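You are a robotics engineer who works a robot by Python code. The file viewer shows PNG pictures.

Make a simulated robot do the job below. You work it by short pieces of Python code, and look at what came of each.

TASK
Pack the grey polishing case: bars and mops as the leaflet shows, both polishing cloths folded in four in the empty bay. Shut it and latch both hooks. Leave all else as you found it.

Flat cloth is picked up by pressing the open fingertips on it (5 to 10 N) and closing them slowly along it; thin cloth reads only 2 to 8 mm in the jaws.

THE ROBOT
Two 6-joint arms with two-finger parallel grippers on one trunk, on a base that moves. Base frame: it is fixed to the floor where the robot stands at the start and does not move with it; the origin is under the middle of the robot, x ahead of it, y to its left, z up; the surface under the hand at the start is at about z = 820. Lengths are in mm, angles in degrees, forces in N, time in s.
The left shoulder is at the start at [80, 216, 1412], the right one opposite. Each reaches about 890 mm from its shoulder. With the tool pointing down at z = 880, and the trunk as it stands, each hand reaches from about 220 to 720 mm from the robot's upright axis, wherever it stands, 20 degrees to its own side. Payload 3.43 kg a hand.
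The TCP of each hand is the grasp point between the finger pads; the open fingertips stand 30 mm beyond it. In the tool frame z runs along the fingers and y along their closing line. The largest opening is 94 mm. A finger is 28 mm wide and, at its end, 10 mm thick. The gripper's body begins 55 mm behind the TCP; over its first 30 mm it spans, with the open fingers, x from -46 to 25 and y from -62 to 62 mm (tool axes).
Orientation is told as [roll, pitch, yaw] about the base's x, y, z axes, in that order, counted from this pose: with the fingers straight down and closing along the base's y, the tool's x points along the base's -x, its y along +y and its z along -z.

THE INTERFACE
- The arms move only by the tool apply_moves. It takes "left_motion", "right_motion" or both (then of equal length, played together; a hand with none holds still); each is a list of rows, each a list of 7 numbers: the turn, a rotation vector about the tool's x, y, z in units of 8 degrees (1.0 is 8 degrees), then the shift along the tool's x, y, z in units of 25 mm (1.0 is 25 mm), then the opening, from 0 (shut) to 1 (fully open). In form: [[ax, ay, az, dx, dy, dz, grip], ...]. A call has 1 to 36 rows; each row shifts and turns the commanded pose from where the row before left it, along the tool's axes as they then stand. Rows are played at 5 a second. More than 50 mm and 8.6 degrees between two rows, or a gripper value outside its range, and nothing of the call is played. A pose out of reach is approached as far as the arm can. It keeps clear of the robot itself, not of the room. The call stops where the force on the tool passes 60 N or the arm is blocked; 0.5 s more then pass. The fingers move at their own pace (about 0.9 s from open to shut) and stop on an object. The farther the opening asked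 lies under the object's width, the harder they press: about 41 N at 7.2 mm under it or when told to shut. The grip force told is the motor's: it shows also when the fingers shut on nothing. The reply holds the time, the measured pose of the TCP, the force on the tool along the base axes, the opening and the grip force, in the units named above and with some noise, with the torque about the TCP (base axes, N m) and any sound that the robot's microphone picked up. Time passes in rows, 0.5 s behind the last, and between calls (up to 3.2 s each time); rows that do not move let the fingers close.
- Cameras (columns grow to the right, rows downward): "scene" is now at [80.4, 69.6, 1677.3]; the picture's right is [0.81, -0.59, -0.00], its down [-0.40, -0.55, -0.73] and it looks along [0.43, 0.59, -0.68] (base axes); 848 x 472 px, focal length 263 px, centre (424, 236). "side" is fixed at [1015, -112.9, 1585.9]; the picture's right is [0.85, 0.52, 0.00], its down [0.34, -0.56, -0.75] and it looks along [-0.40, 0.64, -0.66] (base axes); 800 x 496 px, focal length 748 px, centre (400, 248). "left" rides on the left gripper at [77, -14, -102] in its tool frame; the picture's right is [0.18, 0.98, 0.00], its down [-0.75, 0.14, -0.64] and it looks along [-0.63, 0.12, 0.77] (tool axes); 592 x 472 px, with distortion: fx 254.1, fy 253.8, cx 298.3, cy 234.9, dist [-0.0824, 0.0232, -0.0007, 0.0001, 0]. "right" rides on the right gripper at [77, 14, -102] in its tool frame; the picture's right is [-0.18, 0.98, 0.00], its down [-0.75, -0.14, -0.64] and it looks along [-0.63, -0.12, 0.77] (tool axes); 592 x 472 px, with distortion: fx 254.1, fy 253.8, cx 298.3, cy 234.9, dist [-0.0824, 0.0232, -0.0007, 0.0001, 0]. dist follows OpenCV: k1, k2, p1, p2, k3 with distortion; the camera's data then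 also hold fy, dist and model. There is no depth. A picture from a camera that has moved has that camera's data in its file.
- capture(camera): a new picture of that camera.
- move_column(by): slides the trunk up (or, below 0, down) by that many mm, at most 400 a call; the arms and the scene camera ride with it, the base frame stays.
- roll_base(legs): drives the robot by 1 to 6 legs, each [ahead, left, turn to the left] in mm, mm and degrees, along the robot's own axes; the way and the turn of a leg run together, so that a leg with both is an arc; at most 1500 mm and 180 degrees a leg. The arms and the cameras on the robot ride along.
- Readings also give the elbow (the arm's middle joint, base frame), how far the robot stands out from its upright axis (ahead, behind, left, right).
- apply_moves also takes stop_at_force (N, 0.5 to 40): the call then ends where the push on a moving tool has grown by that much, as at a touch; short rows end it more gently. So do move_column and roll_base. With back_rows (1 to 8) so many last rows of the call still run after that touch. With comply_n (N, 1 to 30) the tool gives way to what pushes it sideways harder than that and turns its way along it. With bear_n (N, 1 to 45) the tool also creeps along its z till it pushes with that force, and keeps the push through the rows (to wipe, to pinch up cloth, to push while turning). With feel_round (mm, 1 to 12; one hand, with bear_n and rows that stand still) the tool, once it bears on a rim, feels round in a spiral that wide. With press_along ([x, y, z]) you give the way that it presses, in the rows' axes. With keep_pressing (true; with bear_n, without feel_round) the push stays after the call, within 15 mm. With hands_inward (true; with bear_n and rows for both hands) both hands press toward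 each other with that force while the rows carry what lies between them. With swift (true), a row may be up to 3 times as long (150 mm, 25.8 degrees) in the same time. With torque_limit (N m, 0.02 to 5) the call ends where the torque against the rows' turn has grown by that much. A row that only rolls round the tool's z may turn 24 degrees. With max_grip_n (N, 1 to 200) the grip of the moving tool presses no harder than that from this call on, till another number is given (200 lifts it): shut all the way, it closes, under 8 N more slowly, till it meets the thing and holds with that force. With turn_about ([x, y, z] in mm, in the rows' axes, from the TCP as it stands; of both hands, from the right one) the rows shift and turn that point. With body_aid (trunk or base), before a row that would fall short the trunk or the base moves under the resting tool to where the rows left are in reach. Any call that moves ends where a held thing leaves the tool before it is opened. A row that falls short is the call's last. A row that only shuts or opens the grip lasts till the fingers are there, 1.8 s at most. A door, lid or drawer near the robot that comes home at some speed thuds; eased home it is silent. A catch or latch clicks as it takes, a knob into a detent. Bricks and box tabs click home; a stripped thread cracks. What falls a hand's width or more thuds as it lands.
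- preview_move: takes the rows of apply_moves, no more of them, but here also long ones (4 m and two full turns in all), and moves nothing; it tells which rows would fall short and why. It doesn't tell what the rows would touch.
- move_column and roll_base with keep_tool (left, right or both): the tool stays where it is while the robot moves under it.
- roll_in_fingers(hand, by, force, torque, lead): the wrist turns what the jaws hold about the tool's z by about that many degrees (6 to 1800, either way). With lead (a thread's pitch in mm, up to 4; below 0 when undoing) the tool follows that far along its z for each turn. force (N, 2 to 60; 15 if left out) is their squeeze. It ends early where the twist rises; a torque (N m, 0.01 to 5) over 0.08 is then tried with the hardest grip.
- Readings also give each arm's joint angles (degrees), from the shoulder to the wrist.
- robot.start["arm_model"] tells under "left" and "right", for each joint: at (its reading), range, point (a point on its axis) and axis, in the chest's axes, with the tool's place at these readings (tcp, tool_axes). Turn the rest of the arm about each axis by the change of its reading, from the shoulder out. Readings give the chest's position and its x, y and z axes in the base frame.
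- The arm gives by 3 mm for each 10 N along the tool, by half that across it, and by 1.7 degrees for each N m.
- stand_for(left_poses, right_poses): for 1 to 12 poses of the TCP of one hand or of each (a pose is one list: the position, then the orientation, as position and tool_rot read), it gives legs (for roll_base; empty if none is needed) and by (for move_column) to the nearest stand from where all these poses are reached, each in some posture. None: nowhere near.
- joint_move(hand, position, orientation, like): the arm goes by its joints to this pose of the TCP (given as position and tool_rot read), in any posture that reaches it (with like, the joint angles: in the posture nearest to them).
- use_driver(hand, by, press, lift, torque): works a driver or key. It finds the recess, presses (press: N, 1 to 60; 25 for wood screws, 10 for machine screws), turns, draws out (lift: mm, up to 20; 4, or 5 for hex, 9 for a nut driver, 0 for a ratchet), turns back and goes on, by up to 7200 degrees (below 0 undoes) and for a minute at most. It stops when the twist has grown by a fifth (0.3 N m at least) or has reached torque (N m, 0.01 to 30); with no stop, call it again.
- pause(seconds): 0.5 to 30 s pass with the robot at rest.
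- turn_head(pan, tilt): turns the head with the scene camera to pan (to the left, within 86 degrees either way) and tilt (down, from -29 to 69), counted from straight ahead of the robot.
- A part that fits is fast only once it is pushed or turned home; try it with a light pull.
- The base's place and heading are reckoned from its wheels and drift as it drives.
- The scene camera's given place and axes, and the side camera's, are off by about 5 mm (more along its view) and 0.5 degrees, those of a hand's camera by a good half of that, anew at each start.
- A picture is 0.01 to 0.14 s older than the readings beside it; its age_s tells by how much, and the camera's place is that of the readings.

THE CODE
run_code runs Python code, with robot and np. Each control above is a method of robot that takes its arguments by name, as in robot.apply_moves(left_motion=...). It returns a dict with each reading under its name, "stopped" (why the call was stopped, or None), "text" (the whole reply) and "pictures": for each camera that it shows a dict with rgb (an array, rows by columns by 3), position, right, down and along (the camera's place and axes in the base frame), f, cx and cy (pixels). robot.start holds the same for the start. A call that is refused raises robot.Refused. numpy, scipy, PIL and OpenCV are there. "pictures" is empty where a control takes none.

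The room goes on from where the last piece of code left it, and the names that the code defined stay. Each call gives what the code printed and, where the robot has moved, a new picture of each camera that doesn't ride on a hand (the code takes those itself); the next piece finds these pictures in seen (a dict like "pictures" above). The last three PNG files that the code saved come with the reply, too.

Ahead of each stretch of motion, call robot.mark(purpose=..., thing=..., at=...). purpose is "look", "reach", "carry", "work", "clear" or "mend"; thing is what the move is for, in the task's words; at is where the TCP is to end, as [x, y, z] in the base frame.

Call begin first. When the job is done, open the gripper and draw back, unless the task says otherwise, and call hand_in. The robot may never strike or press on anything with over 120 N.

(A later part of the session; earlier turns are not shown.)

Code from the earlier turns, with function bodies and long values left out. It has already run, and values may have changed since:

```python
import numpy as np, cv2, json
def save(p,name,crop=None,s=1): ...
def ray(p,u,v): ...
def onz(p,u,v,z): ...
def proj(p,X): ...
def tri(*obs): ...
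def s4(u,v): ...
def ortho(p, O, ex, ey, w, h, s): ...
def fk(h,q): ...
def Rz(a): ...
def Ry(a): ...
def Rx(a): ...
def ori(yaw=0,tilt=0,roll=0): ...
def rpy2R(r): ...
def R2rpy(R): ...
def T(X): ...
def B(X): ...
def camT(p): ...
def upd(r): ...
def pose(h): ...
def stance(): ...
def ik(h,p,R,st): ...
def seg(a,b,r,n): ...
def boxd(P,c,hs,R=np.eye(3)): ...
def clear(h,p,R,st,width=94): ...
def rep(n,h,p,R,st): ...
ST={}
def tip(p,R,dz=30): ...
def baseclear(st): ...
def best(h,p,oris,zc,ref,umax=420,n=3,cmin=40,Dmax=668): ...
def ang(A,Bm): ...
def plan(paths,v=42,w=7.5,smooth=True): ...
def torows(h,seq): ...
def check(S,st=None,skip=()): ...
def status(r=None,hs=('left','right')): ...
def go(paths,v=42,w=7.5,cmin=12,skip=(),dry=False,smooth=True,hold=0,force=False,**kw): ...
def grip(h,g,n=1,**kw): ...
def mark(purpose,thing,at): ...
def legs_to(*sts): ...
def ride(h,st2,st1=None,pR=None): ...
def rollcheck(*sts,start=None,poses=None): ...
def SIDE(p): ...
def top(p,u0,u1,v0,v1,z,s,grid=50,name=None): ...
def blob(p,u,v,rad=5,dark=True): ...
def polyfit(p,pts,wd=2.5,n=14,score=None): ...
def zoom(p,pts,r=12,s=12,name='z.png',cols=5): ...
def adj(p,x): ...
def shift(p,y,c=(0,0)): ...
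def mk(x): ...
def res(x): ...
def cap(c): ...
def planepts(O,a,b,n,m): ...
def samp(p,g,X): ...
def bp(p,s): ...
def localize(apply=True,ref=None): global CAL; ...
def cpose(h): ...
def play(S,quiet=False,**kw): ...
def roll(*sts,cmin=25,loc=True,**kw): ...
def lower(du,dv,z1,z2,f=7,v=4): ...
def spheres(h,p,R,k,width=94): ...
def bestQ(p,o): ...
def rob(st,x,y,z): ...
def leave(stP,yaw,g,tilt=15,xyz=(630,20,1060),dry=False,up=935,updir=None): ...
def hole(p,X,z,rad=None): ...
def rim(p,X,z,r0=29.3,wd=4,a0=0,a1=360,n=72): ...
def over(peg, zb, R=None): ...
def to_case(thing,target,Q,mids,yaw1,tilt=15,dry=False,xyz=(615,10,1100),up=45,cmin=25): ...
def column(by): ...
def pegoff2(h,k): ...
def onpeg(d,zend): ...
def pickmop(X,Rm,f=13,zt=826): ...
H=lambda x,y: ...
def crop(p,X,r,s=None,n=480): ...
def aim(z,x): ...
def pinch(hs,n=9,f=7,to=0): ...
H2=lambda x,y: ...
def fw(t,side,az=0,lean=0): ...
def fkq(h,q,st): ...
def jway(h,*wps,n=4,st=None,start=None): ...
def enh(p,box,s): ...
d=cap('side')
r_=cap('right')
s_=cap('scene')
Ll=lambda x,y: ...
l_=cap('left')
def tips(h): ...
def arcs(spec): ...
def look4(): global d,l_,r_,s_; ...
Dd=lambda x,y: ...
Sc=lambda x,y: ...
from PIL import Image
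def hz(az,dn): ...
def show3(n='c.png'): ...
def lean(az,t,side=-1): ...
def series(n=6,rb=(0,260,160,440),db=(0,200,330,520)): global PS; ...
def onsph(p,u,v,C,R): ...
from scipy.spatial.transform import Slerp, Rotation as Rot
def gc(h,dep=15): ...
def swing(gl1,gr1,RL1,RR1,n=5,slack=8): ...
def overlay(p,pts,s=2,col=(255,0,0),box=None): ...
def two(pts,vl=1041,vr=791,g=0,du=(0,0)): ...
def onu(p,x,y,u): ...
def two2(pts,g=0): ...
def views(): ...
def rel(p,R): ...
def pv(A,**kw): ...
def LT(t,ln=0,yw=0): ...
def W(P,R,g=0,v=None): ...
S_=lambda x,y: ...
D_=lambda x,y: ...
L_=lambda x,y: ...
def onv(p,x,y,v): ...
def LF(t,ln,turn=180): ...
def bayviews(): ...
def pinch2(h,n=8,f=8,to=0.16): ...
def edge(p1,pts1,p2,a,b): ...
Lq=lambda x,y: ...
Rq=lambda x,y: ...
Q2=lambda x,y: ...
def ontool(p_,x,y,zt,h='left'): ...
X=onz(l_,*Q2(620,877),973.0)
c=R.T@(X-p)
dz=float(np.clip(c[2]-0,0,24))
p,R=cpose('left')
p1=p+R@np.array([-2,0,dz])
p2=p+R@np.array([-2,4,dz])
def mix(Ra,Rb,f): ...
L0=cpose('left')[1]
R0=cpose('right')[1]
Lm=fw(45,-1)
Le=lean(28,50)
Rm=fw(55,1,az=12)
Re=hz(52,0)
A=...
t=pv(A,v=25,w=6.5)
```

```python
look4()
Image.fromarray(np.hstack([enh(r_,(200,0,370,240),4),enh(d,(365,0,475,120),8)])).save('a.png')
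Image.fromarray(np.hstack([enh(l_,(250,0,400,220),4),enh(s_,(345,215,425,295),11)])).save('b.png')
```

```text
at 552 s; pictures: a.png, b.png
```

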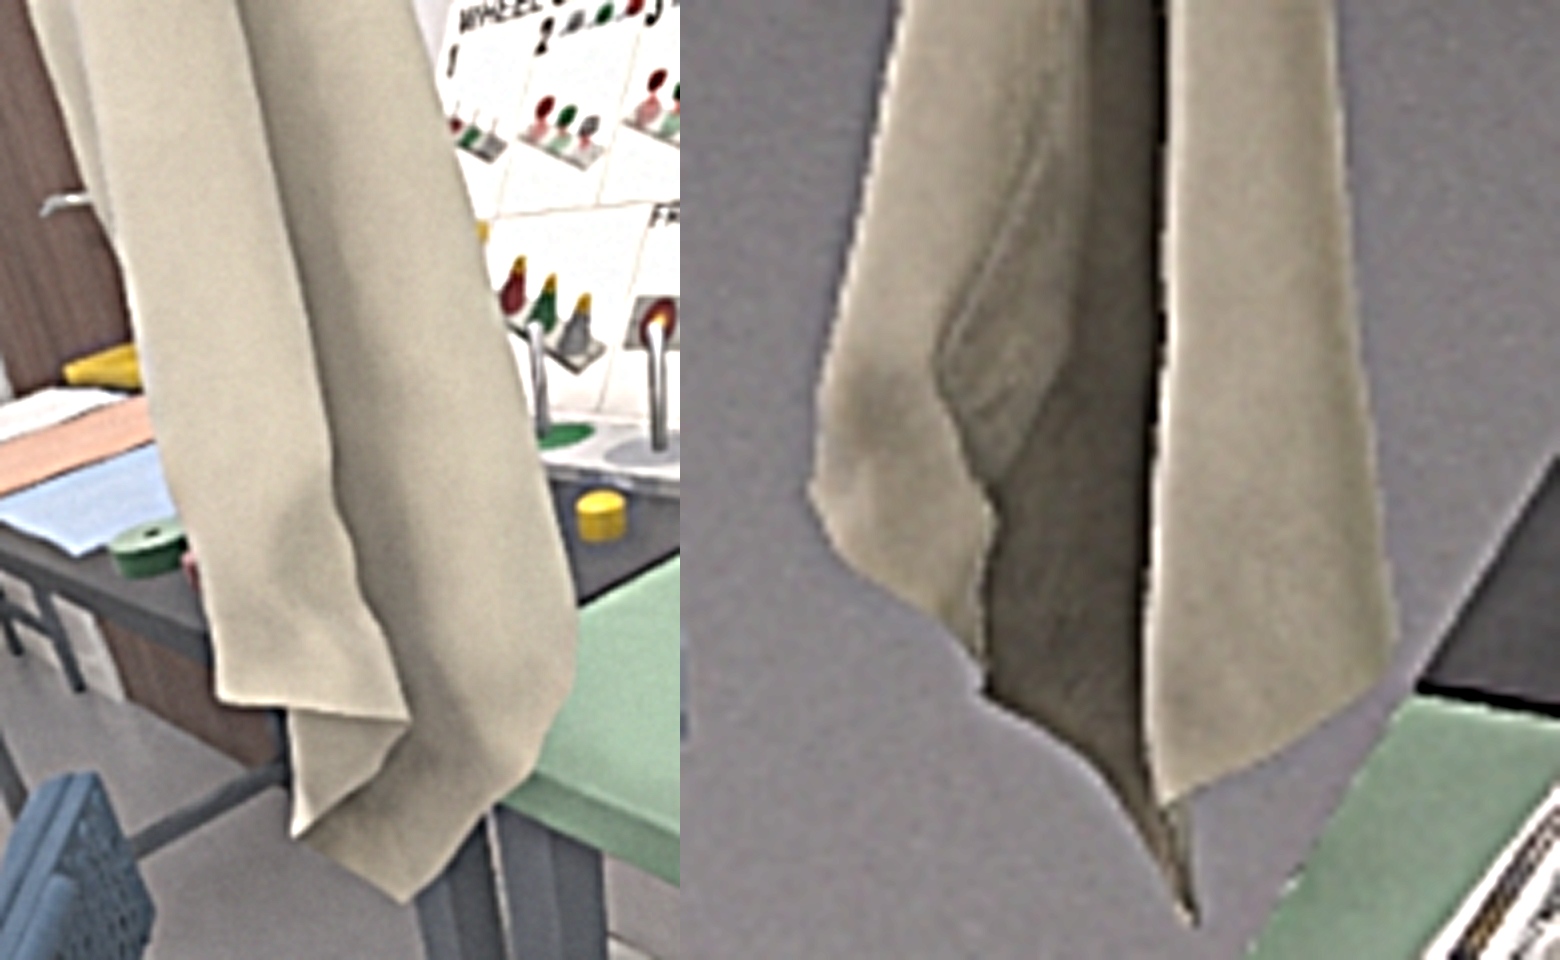

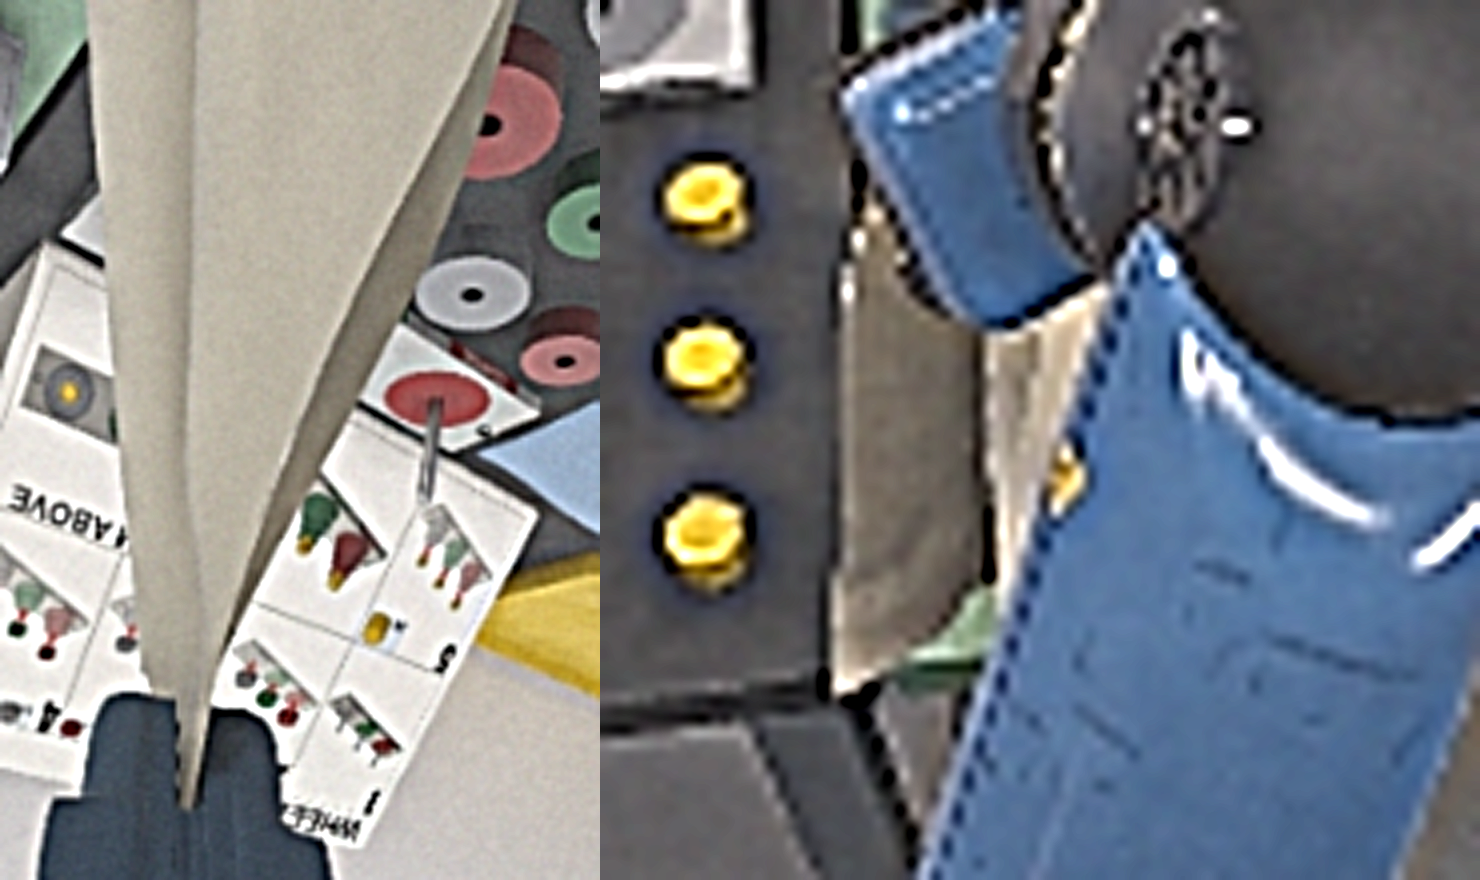

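```python
Rq=lambda x,y:(r_,200+x/4-.4,y/4-.4);Dq=lambda x,y:(d,365+(x-680)/8-.44,y/8-.44)
Bp=gc('left')
for n,a,b in (('A',(218,702),(810,490)),('A2',(218,702),(835,560)),('fold1',(410,720),(980,665)),('fold1b',(410,720),(995,510)),('fold2',(293,838),(985,692)),('D',(402,903),(1197,925)),('bump',(335,500),(935,365))):
    X,e=tri(Rq(*a),Dq(*b));print(n,X,np.round(e,1),np.linalg.norm(X-Bp))
print('C?',onsph(s_,345+(835-600)/11,215+700/11,Bp,268))
print('farlobe',tri(Rq(575,680),Dq(1160,805)),tri(Rq(530,780),Dq(1160,805)))
```

```text
A [488.  918.  907.5] [1.9 1.9] 282.58251948739377
A2 [492.7 923.6 896.1] [6.1 6.1] 291.93744479768395
fold1 [535.9 907.7 879.4] [1.6 1.6] 304.5024834807474
fold1b [533.7 912.  897.8] [16.3 16.3] 285.85819519147304
fold2 [516.2 961.1 834.6] [3.6 3.6] 347.2720573558802
D [565.6 986.  763.6] [3.6 3.6] 417.32626593105374
bump [524.5 907.2 947.7] [4.9 4.9] 238.7060804761926
C? [array([ 327.,  963., 1321.]), array([ 536., 1032.,  924.])]
farlobe (array([587.9, 895. , 865.7]), [7.576268094720211, 7.576268094720294]) (array([578.7, 914.2, 841.1]), [3.341737364788666, 3.3417373647886492])
at 552 s; pictures: none, as the robot has not moved
```

```python
st=stance();Ac=np.array([488,918,907.5])
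for az,dn in ((5,25),(15,25),(22,25),(15,32),(25,20)):
    R=hz(az,dn);T2=Ac+30*R[:,2]+14*R[:,0]+8*R[:,1];T1=T2-65*R[:,2]
    rep('az%d dn%d'%(az,dn),'right',tip(T1,R),R,st);rep('   ','right',tip(T2,R),R,st)
    A={'right':[W((tips('right')+T1)/2+[-5,10,15],mix(cpose('right')[1],R,.5),0.8),W(T1,R,0.6),W(T2,R,0.6)],'left':[(*cpose('left'),0)]*3}
    go(A,dry=True);print(pv(A)[:150])
print(R[:,1],ST['left_elbow'])
```

```text
az5 dn25 right ok D445 [ -56.  -19.    0.  112.  -58.  -57. -111.] [('leaflet', 241), ('leafsup', 342)]
    right ok D490 [ -47.  -12.    0.  101.  -56.  -47. -114.] [('leaflet', 195), ('leafsup', 303)]
check {'right': {'rows': 11, 'clear': (168, 'leaflet', 0), 'D': 520, 'bad': []}, 'left': {'rows': 11, 'clear': (326, 'leaflet', 10), 'D': 390, 'bad': []}, 'arms': 52}
right hand would fall short: row 5, 6, 7, 8, 9 (row 5: the arm can't take that pose from this posture; short by 6.0 mm and 3.0 degrees; another postur
az15 dn25 right ok D431 [ -48.  -23.    0.  115.  -49.  -42. -124.] [('leaflet', 230), ('leafsup', 331)]
    right ok D481 [ -41.  -15.    0.  103.  -45.  -35. -129.] [('leaflet', 194), ('leafsup', 302)]
check {'right': {'rows': 10, 'clear': (168, 'leaflet', 0), 'D': 519, 'bad': [(4, [-27.0, -30.0, 0.0, 114.0, 9.0, -10.0, 172.0])]}, 'left': {'rows': 10, 'clear': (326, 'leaflet', 9), 'D': 390, 'bad': []}, 'arms': 78}
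right hand would fall short: row 5, 6, 7, 8 (row 5: the arm can't take that pose from this posture; short by 5.0 mm and 2.0 degrees; another posture o
az22 dn25 right ok D426 [ -41.  -25.    0.  116.  -34.  -31. -141.] [('leaflet', 223), ('leafsup', 324)]
    right ok D478 [ -36.  -16.    0.  104.  -30.  -27. -146.] [('leaflet', 194), ('leafsup', 302)]
check {'right': {'rows': 9, 'clear': (169, 'leaflet', 0), 'D': 518, 'bad': [(4, [-27.0, -29.0, 0.0, 115.0, 9.0, -14.0, 172.0])]}, 'left': {'rows': 9, 'clear': (326, 'leaflet', 8), 'D': 390, 'bad': []}, 'arms': 92}
right hand would fall short: row 5, 6, 7 (row 5: the arm can't take that pose from this posture; short by 5.0 mm and 2.0 degrees; another posture of t
az15 dn32 right ok D415 [ -46.  -21.    0.  118.  -36.  -49. -137.] [('leaflet', 230), ('leafsup', 328)]
    right ok D470 [ -40.  -13.    0.  106.  -33.  -42. -141.] [('leaflet', 193), ('leafsup', 301)]
check {'right': {'rows': 11, 'clear': (168, 'leaflet', 0), 'D': 519, 'bad': []}, 'left': {'rows': 11, 'clear': (326, 'leaflet', 10), 'D': 390, 'bad': []}, 'arms': 58}
right hand would fall short: row 6, 7, 8, 9 (row 6: joint 6 at its end (1 is at the shoulder); short by 6.0 mm and 3.0 degrees; another posture of the
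az25 dn20 right ok D439 [ -38.  -27.    0.  113.  -38.  -20. -140.] [('leaflet', 220), ('leafsup', 322)]
    right ok D487 [ -34.  -17.    0.  102.  -31.  -18. -146.] [('leaflet', 195), ('leafsup', 303)]
check {'right': {'rows': 9, 'clear': (169, 'leaflet', 0), 'D': 519, 'bad': []}, 'left': {'rows': 9, 'clear': (326, 'leaflet', 8), 'D': 390, 'bad': []}, 'arms': 100}
right hand would fall short: row 5, 6 (row 5: the arm can't take that pose from this posture; short by 4.0 mm and 2.0 degrees; another posture of the 
[ 0.4 -0.9  0. ] [11.0, 1033.0, 1087.0]
at 552 s; pictures: scene, side
```

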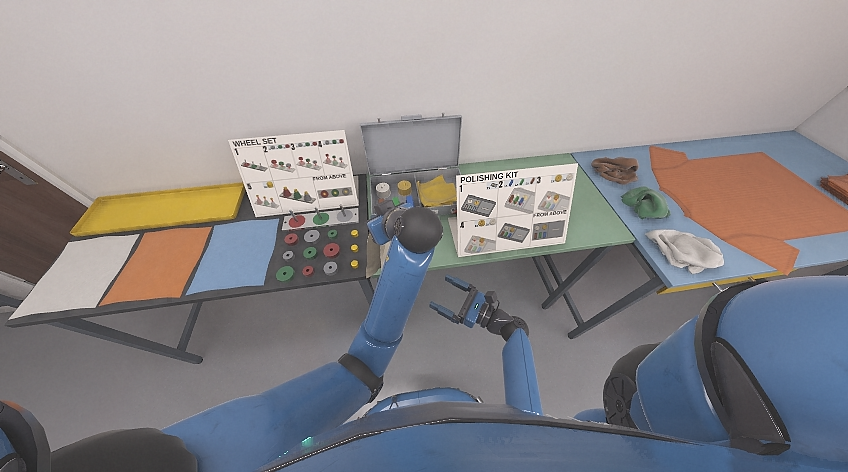

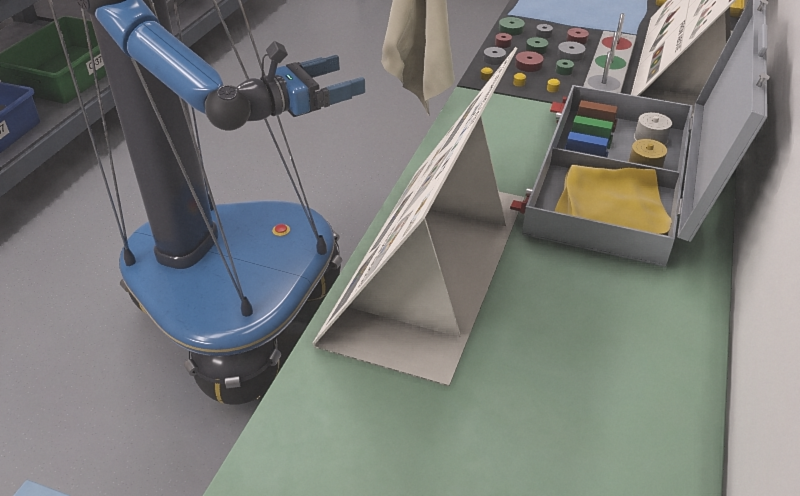

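```python
def paz(R):
    y=R[:,1];return np.degrees(np.arctan2(y[1],y[0]))-90,np.degrees(np.arcsin(y[2]))
print(paz(lean(28,50)))
for az,t,ro in ((70,50,0),(70,65,0),(60,60,0),(60,65,-10),(50,55,-20),(45,52,-30),(40,50,-35),(55,62,-20)):
    R=lean(az,t)@Rz(ro);print(az,t,ro,np.round(paz(R)),end=' ');rep('L','left',tip(np.array([560,930,1165.]),R),R,st)
```

```text
(np.float64(27.999999999999986), np.float64(0.0))
70 50 0 [70.  0.] L left LIMIT D534 [ -44.   38.    0.   90.  -66. -130.   70.] [('leaflet', 259), ('leafsup', 319)]
70 65 0 [70. -0.] L left LIMIT D559 [ -47.   36.    0.   83.  -78. -124.   71.] [('leaflet', 246), ('leafsup', 292)]
60 60 0 [60. -0.] L left LIMIT D519 [ -48.   32.    0.   94.  -73. -120.   63.] [('leaflet', 258), ('leafsup', 324)]
60 65 -10 [64. -9.] L left LIMIT D526 [ -49.   31.    0.   92.  -77. -118.   74.] [('leaflet', 260), ('leafsup', 306)]
50 55 -20 [ 62. -16.] L left LIMIT D479 [ -47.   29.    0.  104.  -66. -118.   76.] [('leaflet', 267), ('leafsup', 337)]
45 52 -30 [ 65. -23.] L left LIMIT D461 [ -47.   28.    0.  108.  -62. -117.   82.] [('leaflet', 272), ('leafsup', 347)]
40 50 -35 [ 64. -26.] L left LIMIT D444 [ -46.   26.    0.  112.  -58. -116.   83.] [('leaflet', 274), ('leafsup', 357)]
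55 62 -20 [ 65. -18.] L left LIMIT D505 [ -49.   29.    0.   98.  -74. -117.   80.] [('leaflet', 267), ('leafsup', 314)]
at 552 s; pictures: none, as the robot has not moved
```

```python
RL=lean(50,62)@Rz(-24);PLt=np.array([570,940,1145.]);print(paz(RL));rep('L','left',tip(PLt,RL),RL,st)
RR=hz(44,15);PRt=np.array([474,808,915.]);rep('R','right',tip(PRt,RR),RR,st)
r0=tips('right');l0=tips('left')
A=arcs({'right':([r0+(PRt-r0)*f for f in (.5,1)],RR,0.7),'left':([l0+(PLt-l0)*f for f in (.5,1)],RL,0)})
go(A,dry=True,v=10,w=3.5);t=pv(A,v=10,w=3.5);print(t)
if t.startswith('every'):
    mark('reach','cream polishing cloth, second corner',A['right'][-1][0])
    go(A,v=10,w=3.5)
    robot.pause(seconds=1.5)
    look4()
    Image.fromarray(np.hstack([enh(r_,(200,0,400,240),4),enh(d,(365,10,475,130),8)])).save('a.png')
```

```text
(np.float64(61.806111432491036), np.float64(-21.046600378355297))
L left ok D493 [ -48.   25.    0.  100.  -70. -111.   84.] [('leaflet', 261), ('leafsup', 310)]
R right ok D478 [ 13. -24.   0. 104.  78. -55.  88.] [('leaflet', 153), ('leafsup', 254)]
check {'right': {'rows': 15, 'clear': (164, 'leaflet', 13), 'D': 526, 'bad': []}, 'left': {'rows': 15, 'clear': (261, 'leaflet', 14), 'D': 493, 'bad': []}, 'arms': 125}
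every row is in reach
right [452.2 787.4 922.5] [  -0.9   75.3 -136.8] w 67.6 g 0.2 F [ 0.2 -2.   0.6]
left [ 551.8  919.1 1159.7] [-37.  -53.5  93. ] w 2.0 g 41.5 F [-1.4  1.5  0.9]
t 555.1 stopped None stance [  40.7  907.9    0.4 1412.3]
  > left joints allow a turn about the tool's z of: [250.0, -80.0]
  > right joints allow a turn about the tool's z of: [80.0, -260.0]
  > stops so far: 1
at 557 s; pictures: scene, side, a.png
```

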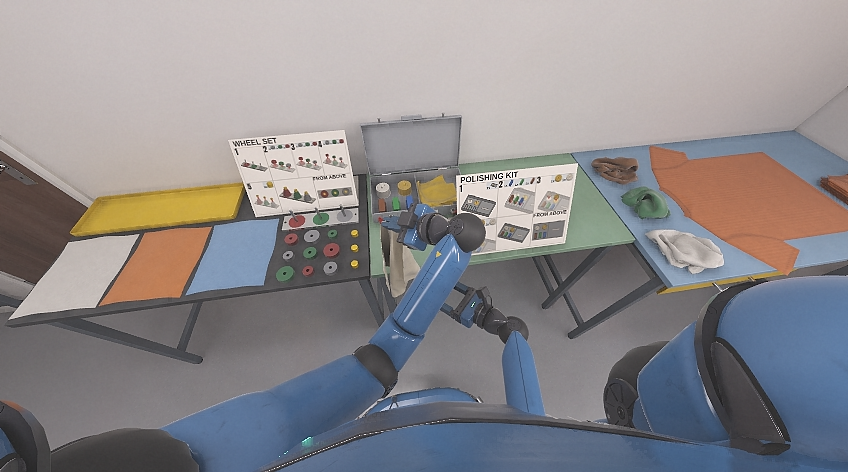

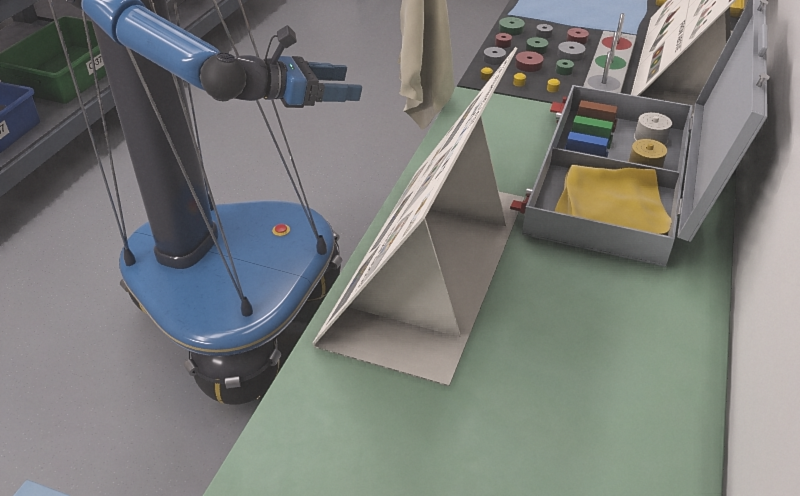

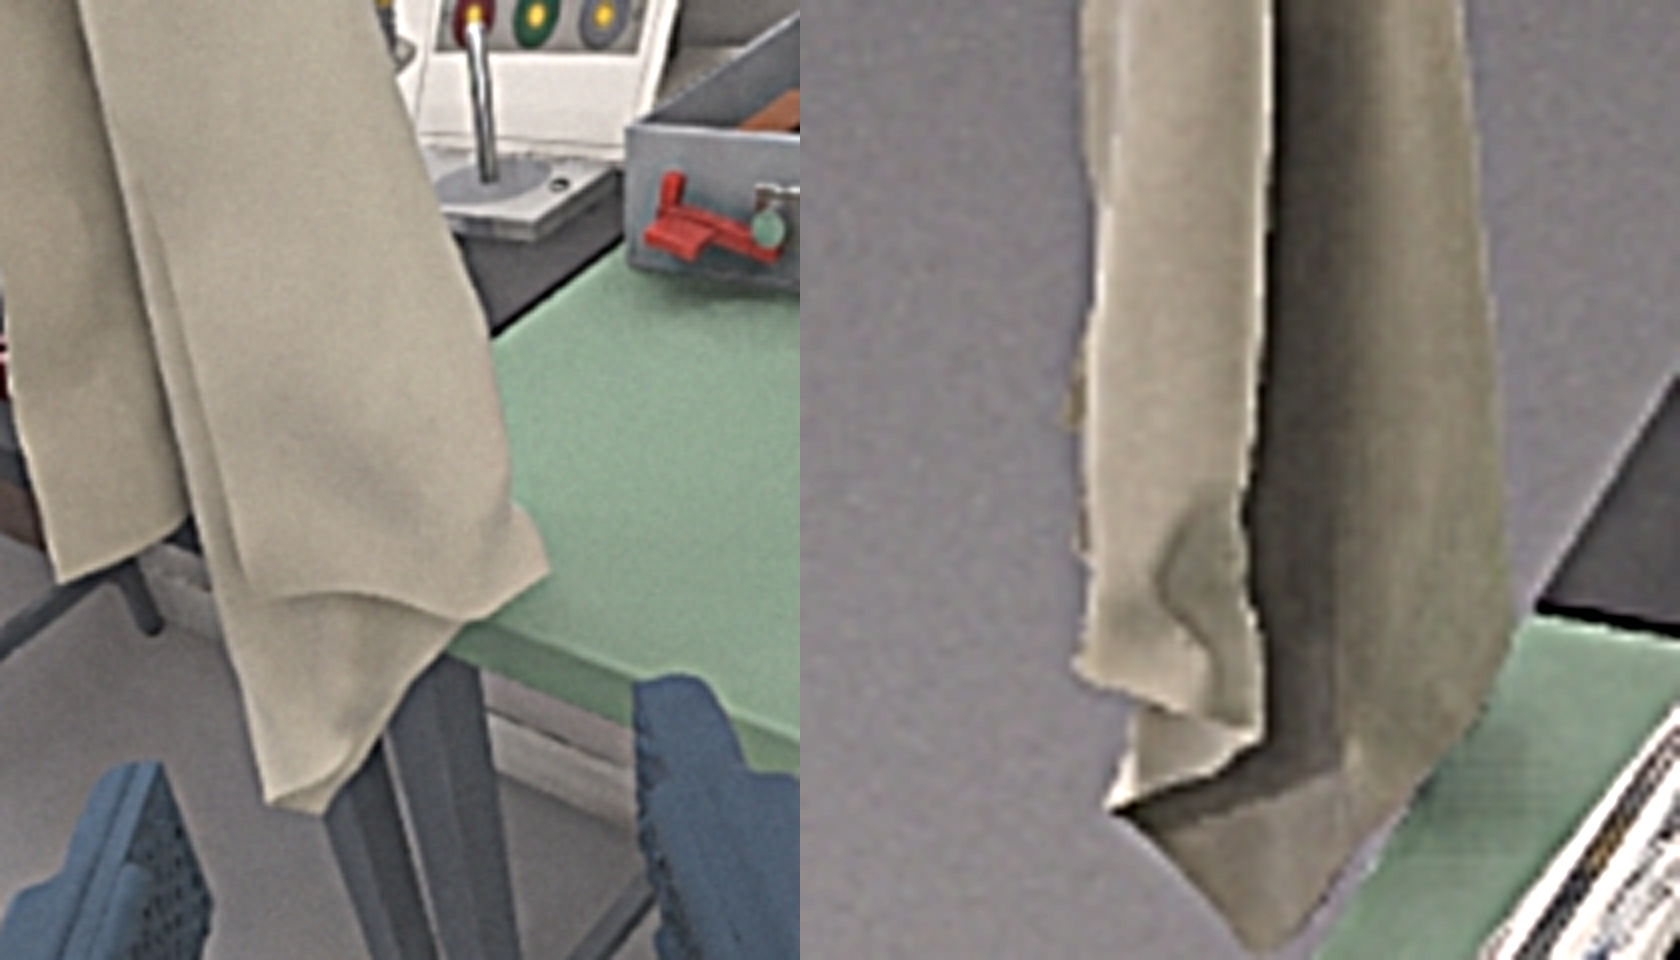

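```python
Rq=lambda x,y:(r_,200+x/4-.4,y/4-.4);Dq=lambda x,y:(d,365+(x-800)/8-.44,10+y/8-.44)
Bp=gc('left')
for n,a,b in (('A',(250,600),(1075,668)),('fold1',(470,622),(1262,740)),('fold2',(268,802),(1105,808)),('D',(322,812),(1260,955)),('C',(58,582),(1068,420)),('Cb',(58,582),(1078,545)),('far',(548,572),(1480,715)),('Amid',(360,595),(1195,700))):
    X,e=tri(Rq(*a),Dq(*b));print(n,X,np.round(e,1),np.linalg.norm(X-Bp))
Image.fromarray(enh(s_,(360,220,450,310),10)).save('b.png')
Image.fromarray(np.hstack([l_['rgb'],r_['rgb']])).resize((1776,708),Image.LANCZOS).save('c.png')
```

```text
A [530.3 914.4 862. ] [10.5 10.5] 292.1679603234373
fold1 [580.1 891.7 847.1] [6. 6.] 307.8882503719049
fold2 [523.9 938.7 793.3] [3.1 3.1] 360.8415974031125
D [557.6 963.3 742.3] [3.6 3.6] 411.12098335594726
C [504.5 966.5 882.9] [3.2 3.2] 277.51551632880097
Cb [508.8 970.4 863.7] [11.3 11.3] 295.944584414888
far [625.4 902.7 844.7] [18. 18.] 315.05712894791316
Amid [560.4 910.  853.1] [2.8 2.8] 299.60105671660443
at 557 s; pictures: b.png, c.png
```

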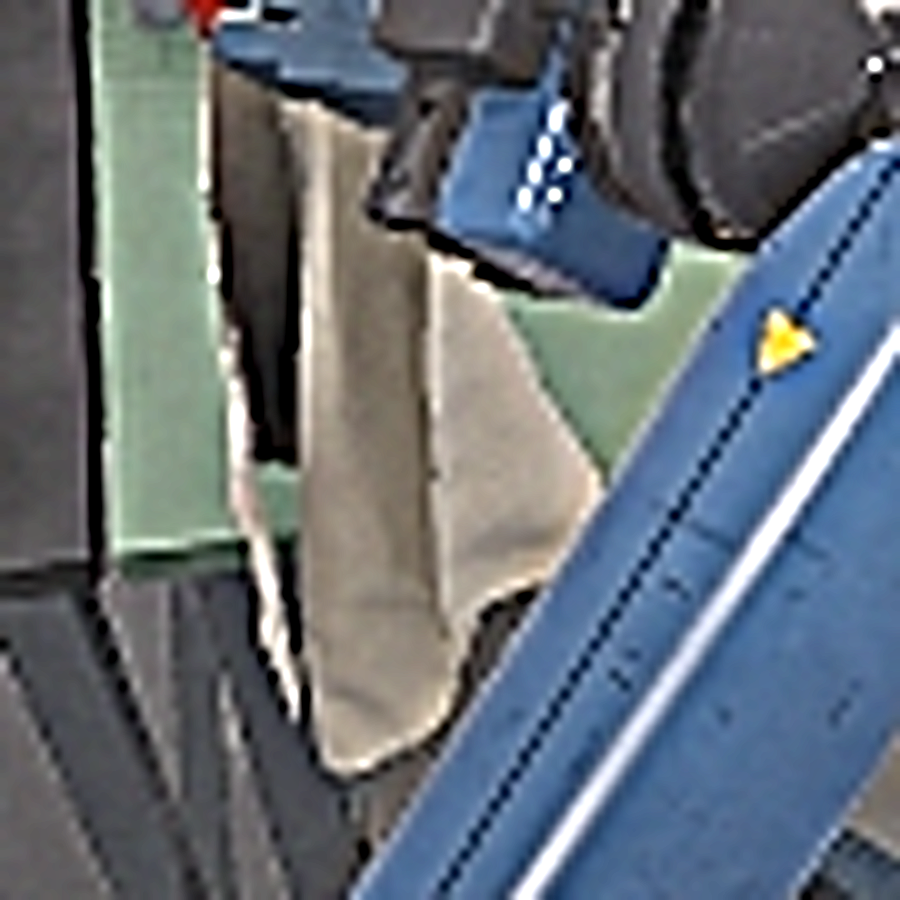

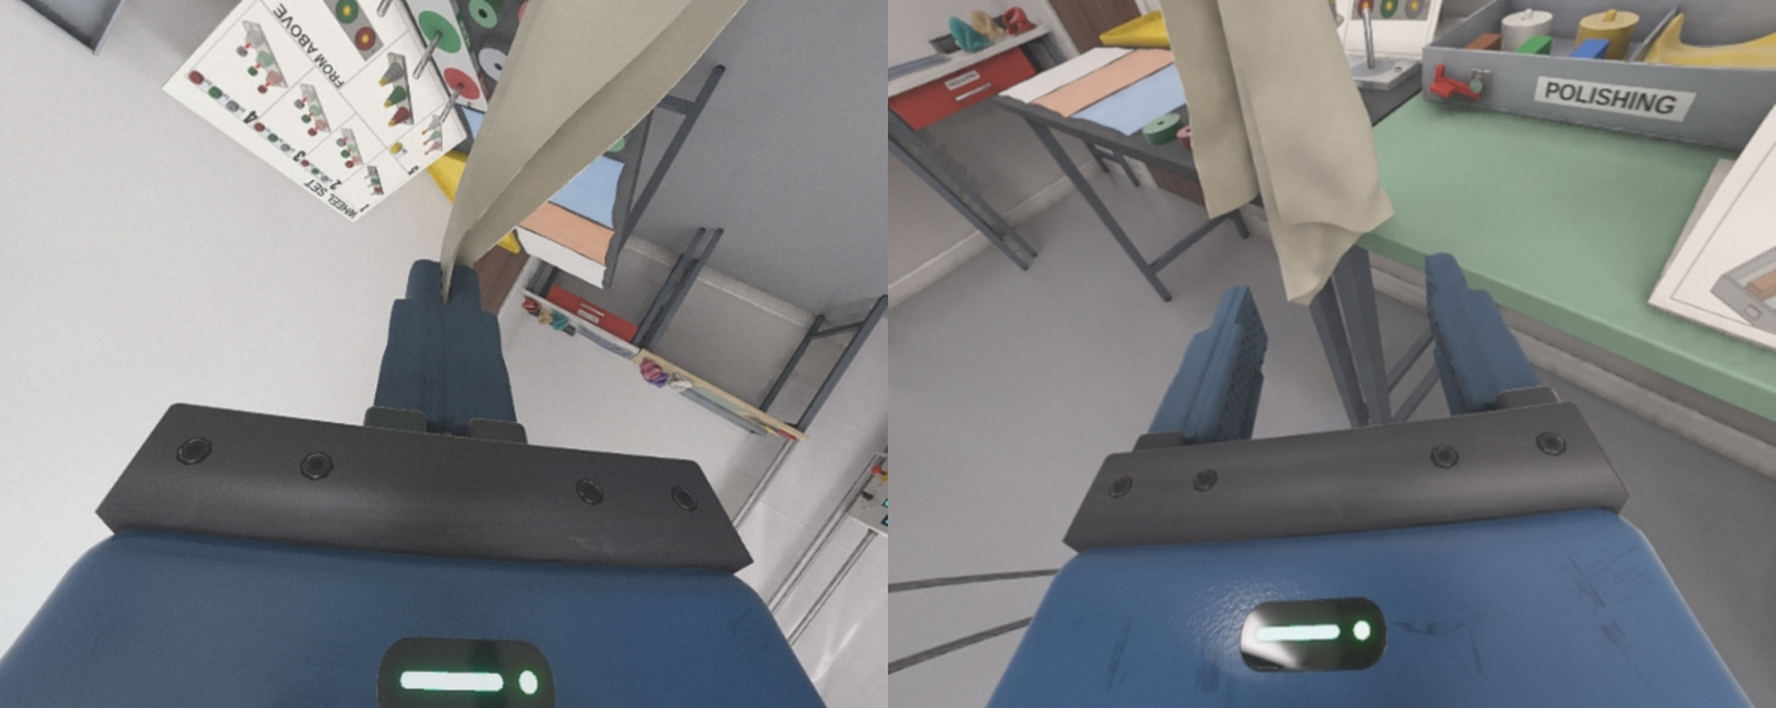

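```python
RL=lean(48,56)@Rz(14);PLt=np.array([570,945,1135.]);print(paz(RL));rep('L','left',tip(PLt,RL),RL,st)
l0=tips('left')
A=arcs({'left':([l0+(PLt-l0)*f for f in (.5,1)],RL,0)})
go(A,dry=True,v=10,w=4);t=pv(A,v=10,w=4);print(t)
if t.startswith('every'):
    mark('mend','cream polishing cloth, second corner',A['left'][-1][0])
    go(A,v=10,w=4)
    robot.pause(seconds=1.5)
    look4()
    Image.fromarray(np.hstack([enh(r_,(180,0,380,240),4),enh(d,(365,20,475,140),8)])).save('a.png')
    Image.fromarray(enh(s_,(350,220,450,320),9)).save('b.png')
```

```text
(np.float64(40.06284724425285), np.float64(11.569845126463145))
L left ok D478 [ -46.   24.    0.  104.  -64. -113.   44.] [('leaflet', 251), ('leafsup', 330)]
check {'left': {'rows': 12, 'clear': (261, 'leaflet', 0), 'D': 493, 'bad': []}}
every row is in reach
left [ 552.4  925.2 1152.8] [ 19.3 -53.8  24.4] w 2.0 g 41.1 F [-1.7 -0.3  1.5]
t 559.6 stopped None stance [  40.6  908.     0.3 1412.3]
  > left joints allow a turn about the tool's z of: [210.0, -120.0]
  > stops so far: 1
at 562 s; pictures: scene, side, a.png, b.png
```

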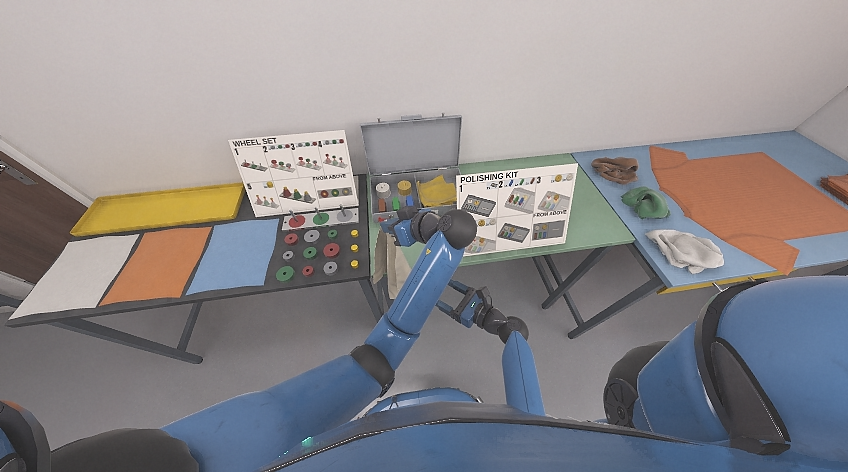

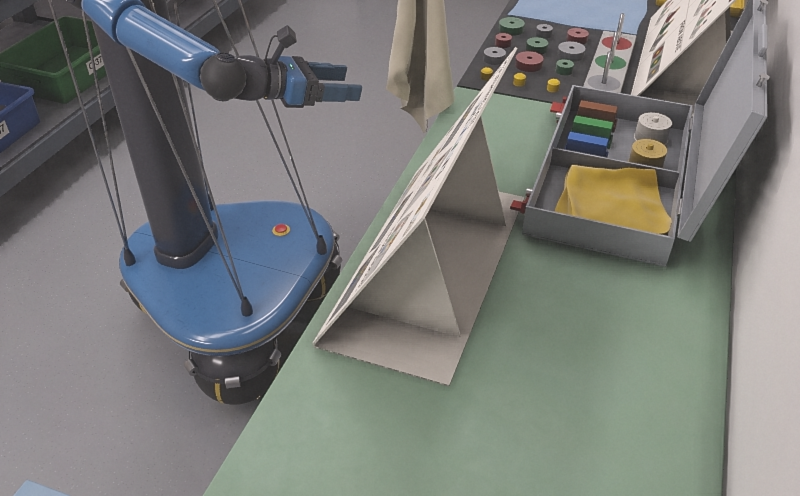

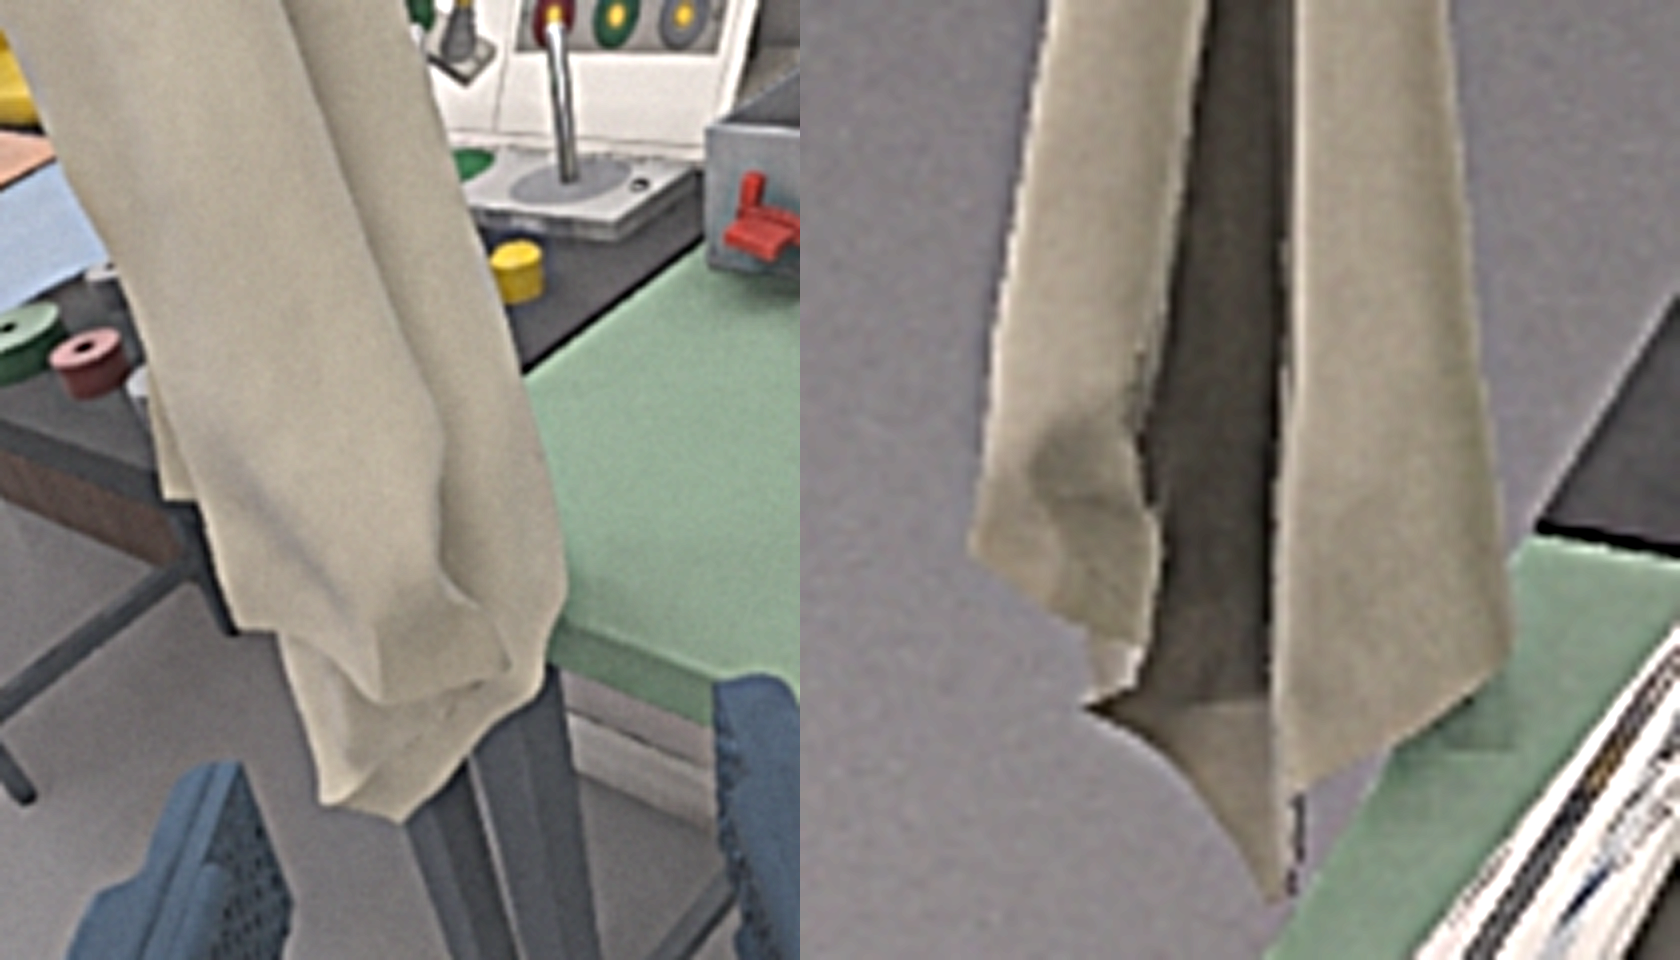

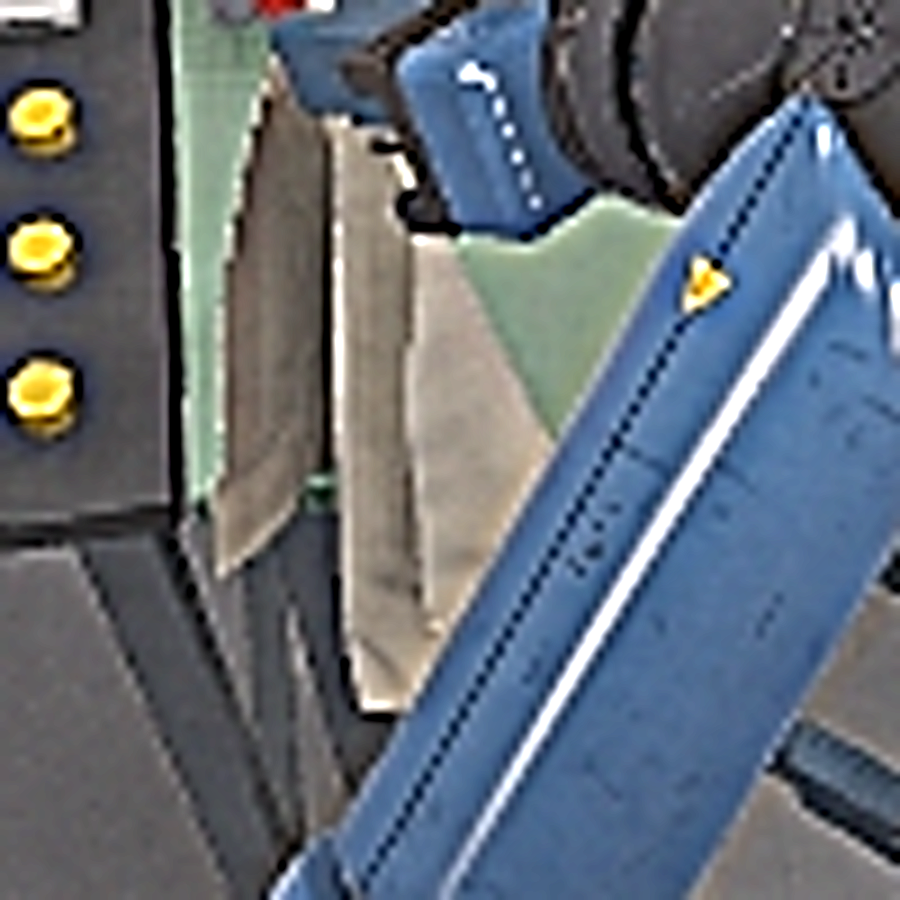

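```python
RL=lean(48,56)@Rz(55);print(paz(RL));rep('L','left',tip(PLt,RL),RL,st)
A=arcs({'left':([PLt,PLt],RL,0)})
go(A,dry=True,v=10,w=5)
mark('mend','cream polishing cloth, second corner',A['left'][-1][0])
go(A,v=10,w=5)
robot.pause(seconds=1.5)
look4()
Image.fromarray(np.hstack([enh(r_,(180,0,380,240),4),enh(d,(365,20,475,140),8)])).save('a.png')
Image.fromarray(enh(s_,(350,220,450,320),9)).save('b.png')
```

```text
(np.float64(9.388778287620653), np.float64(42.77396441325542))
L left ok D478 [ -46.   24.    0.  104.  -64. -113.    3.] [('leaflet', 257), ('leafsup', 331)]
check {'left': {'rows': 11, 'clear': (264, 'leaflet', 7), 'D': 479, 'bad': []}}
left [ 552.8  925.9 1152.1] [ 50.6 -28.5 -20.7] w 2.0 g 41.5 F [-1.6  0.3  1.6]
t 564.5 stopped None stance [  40.8  907.9    0.4 1412.3]
  > left joints allow a turn about the tool's z of: [170.0, -170.0]
  > stops so far: 1
at 566 s; pictures: scene, side, a.png, b.png
```

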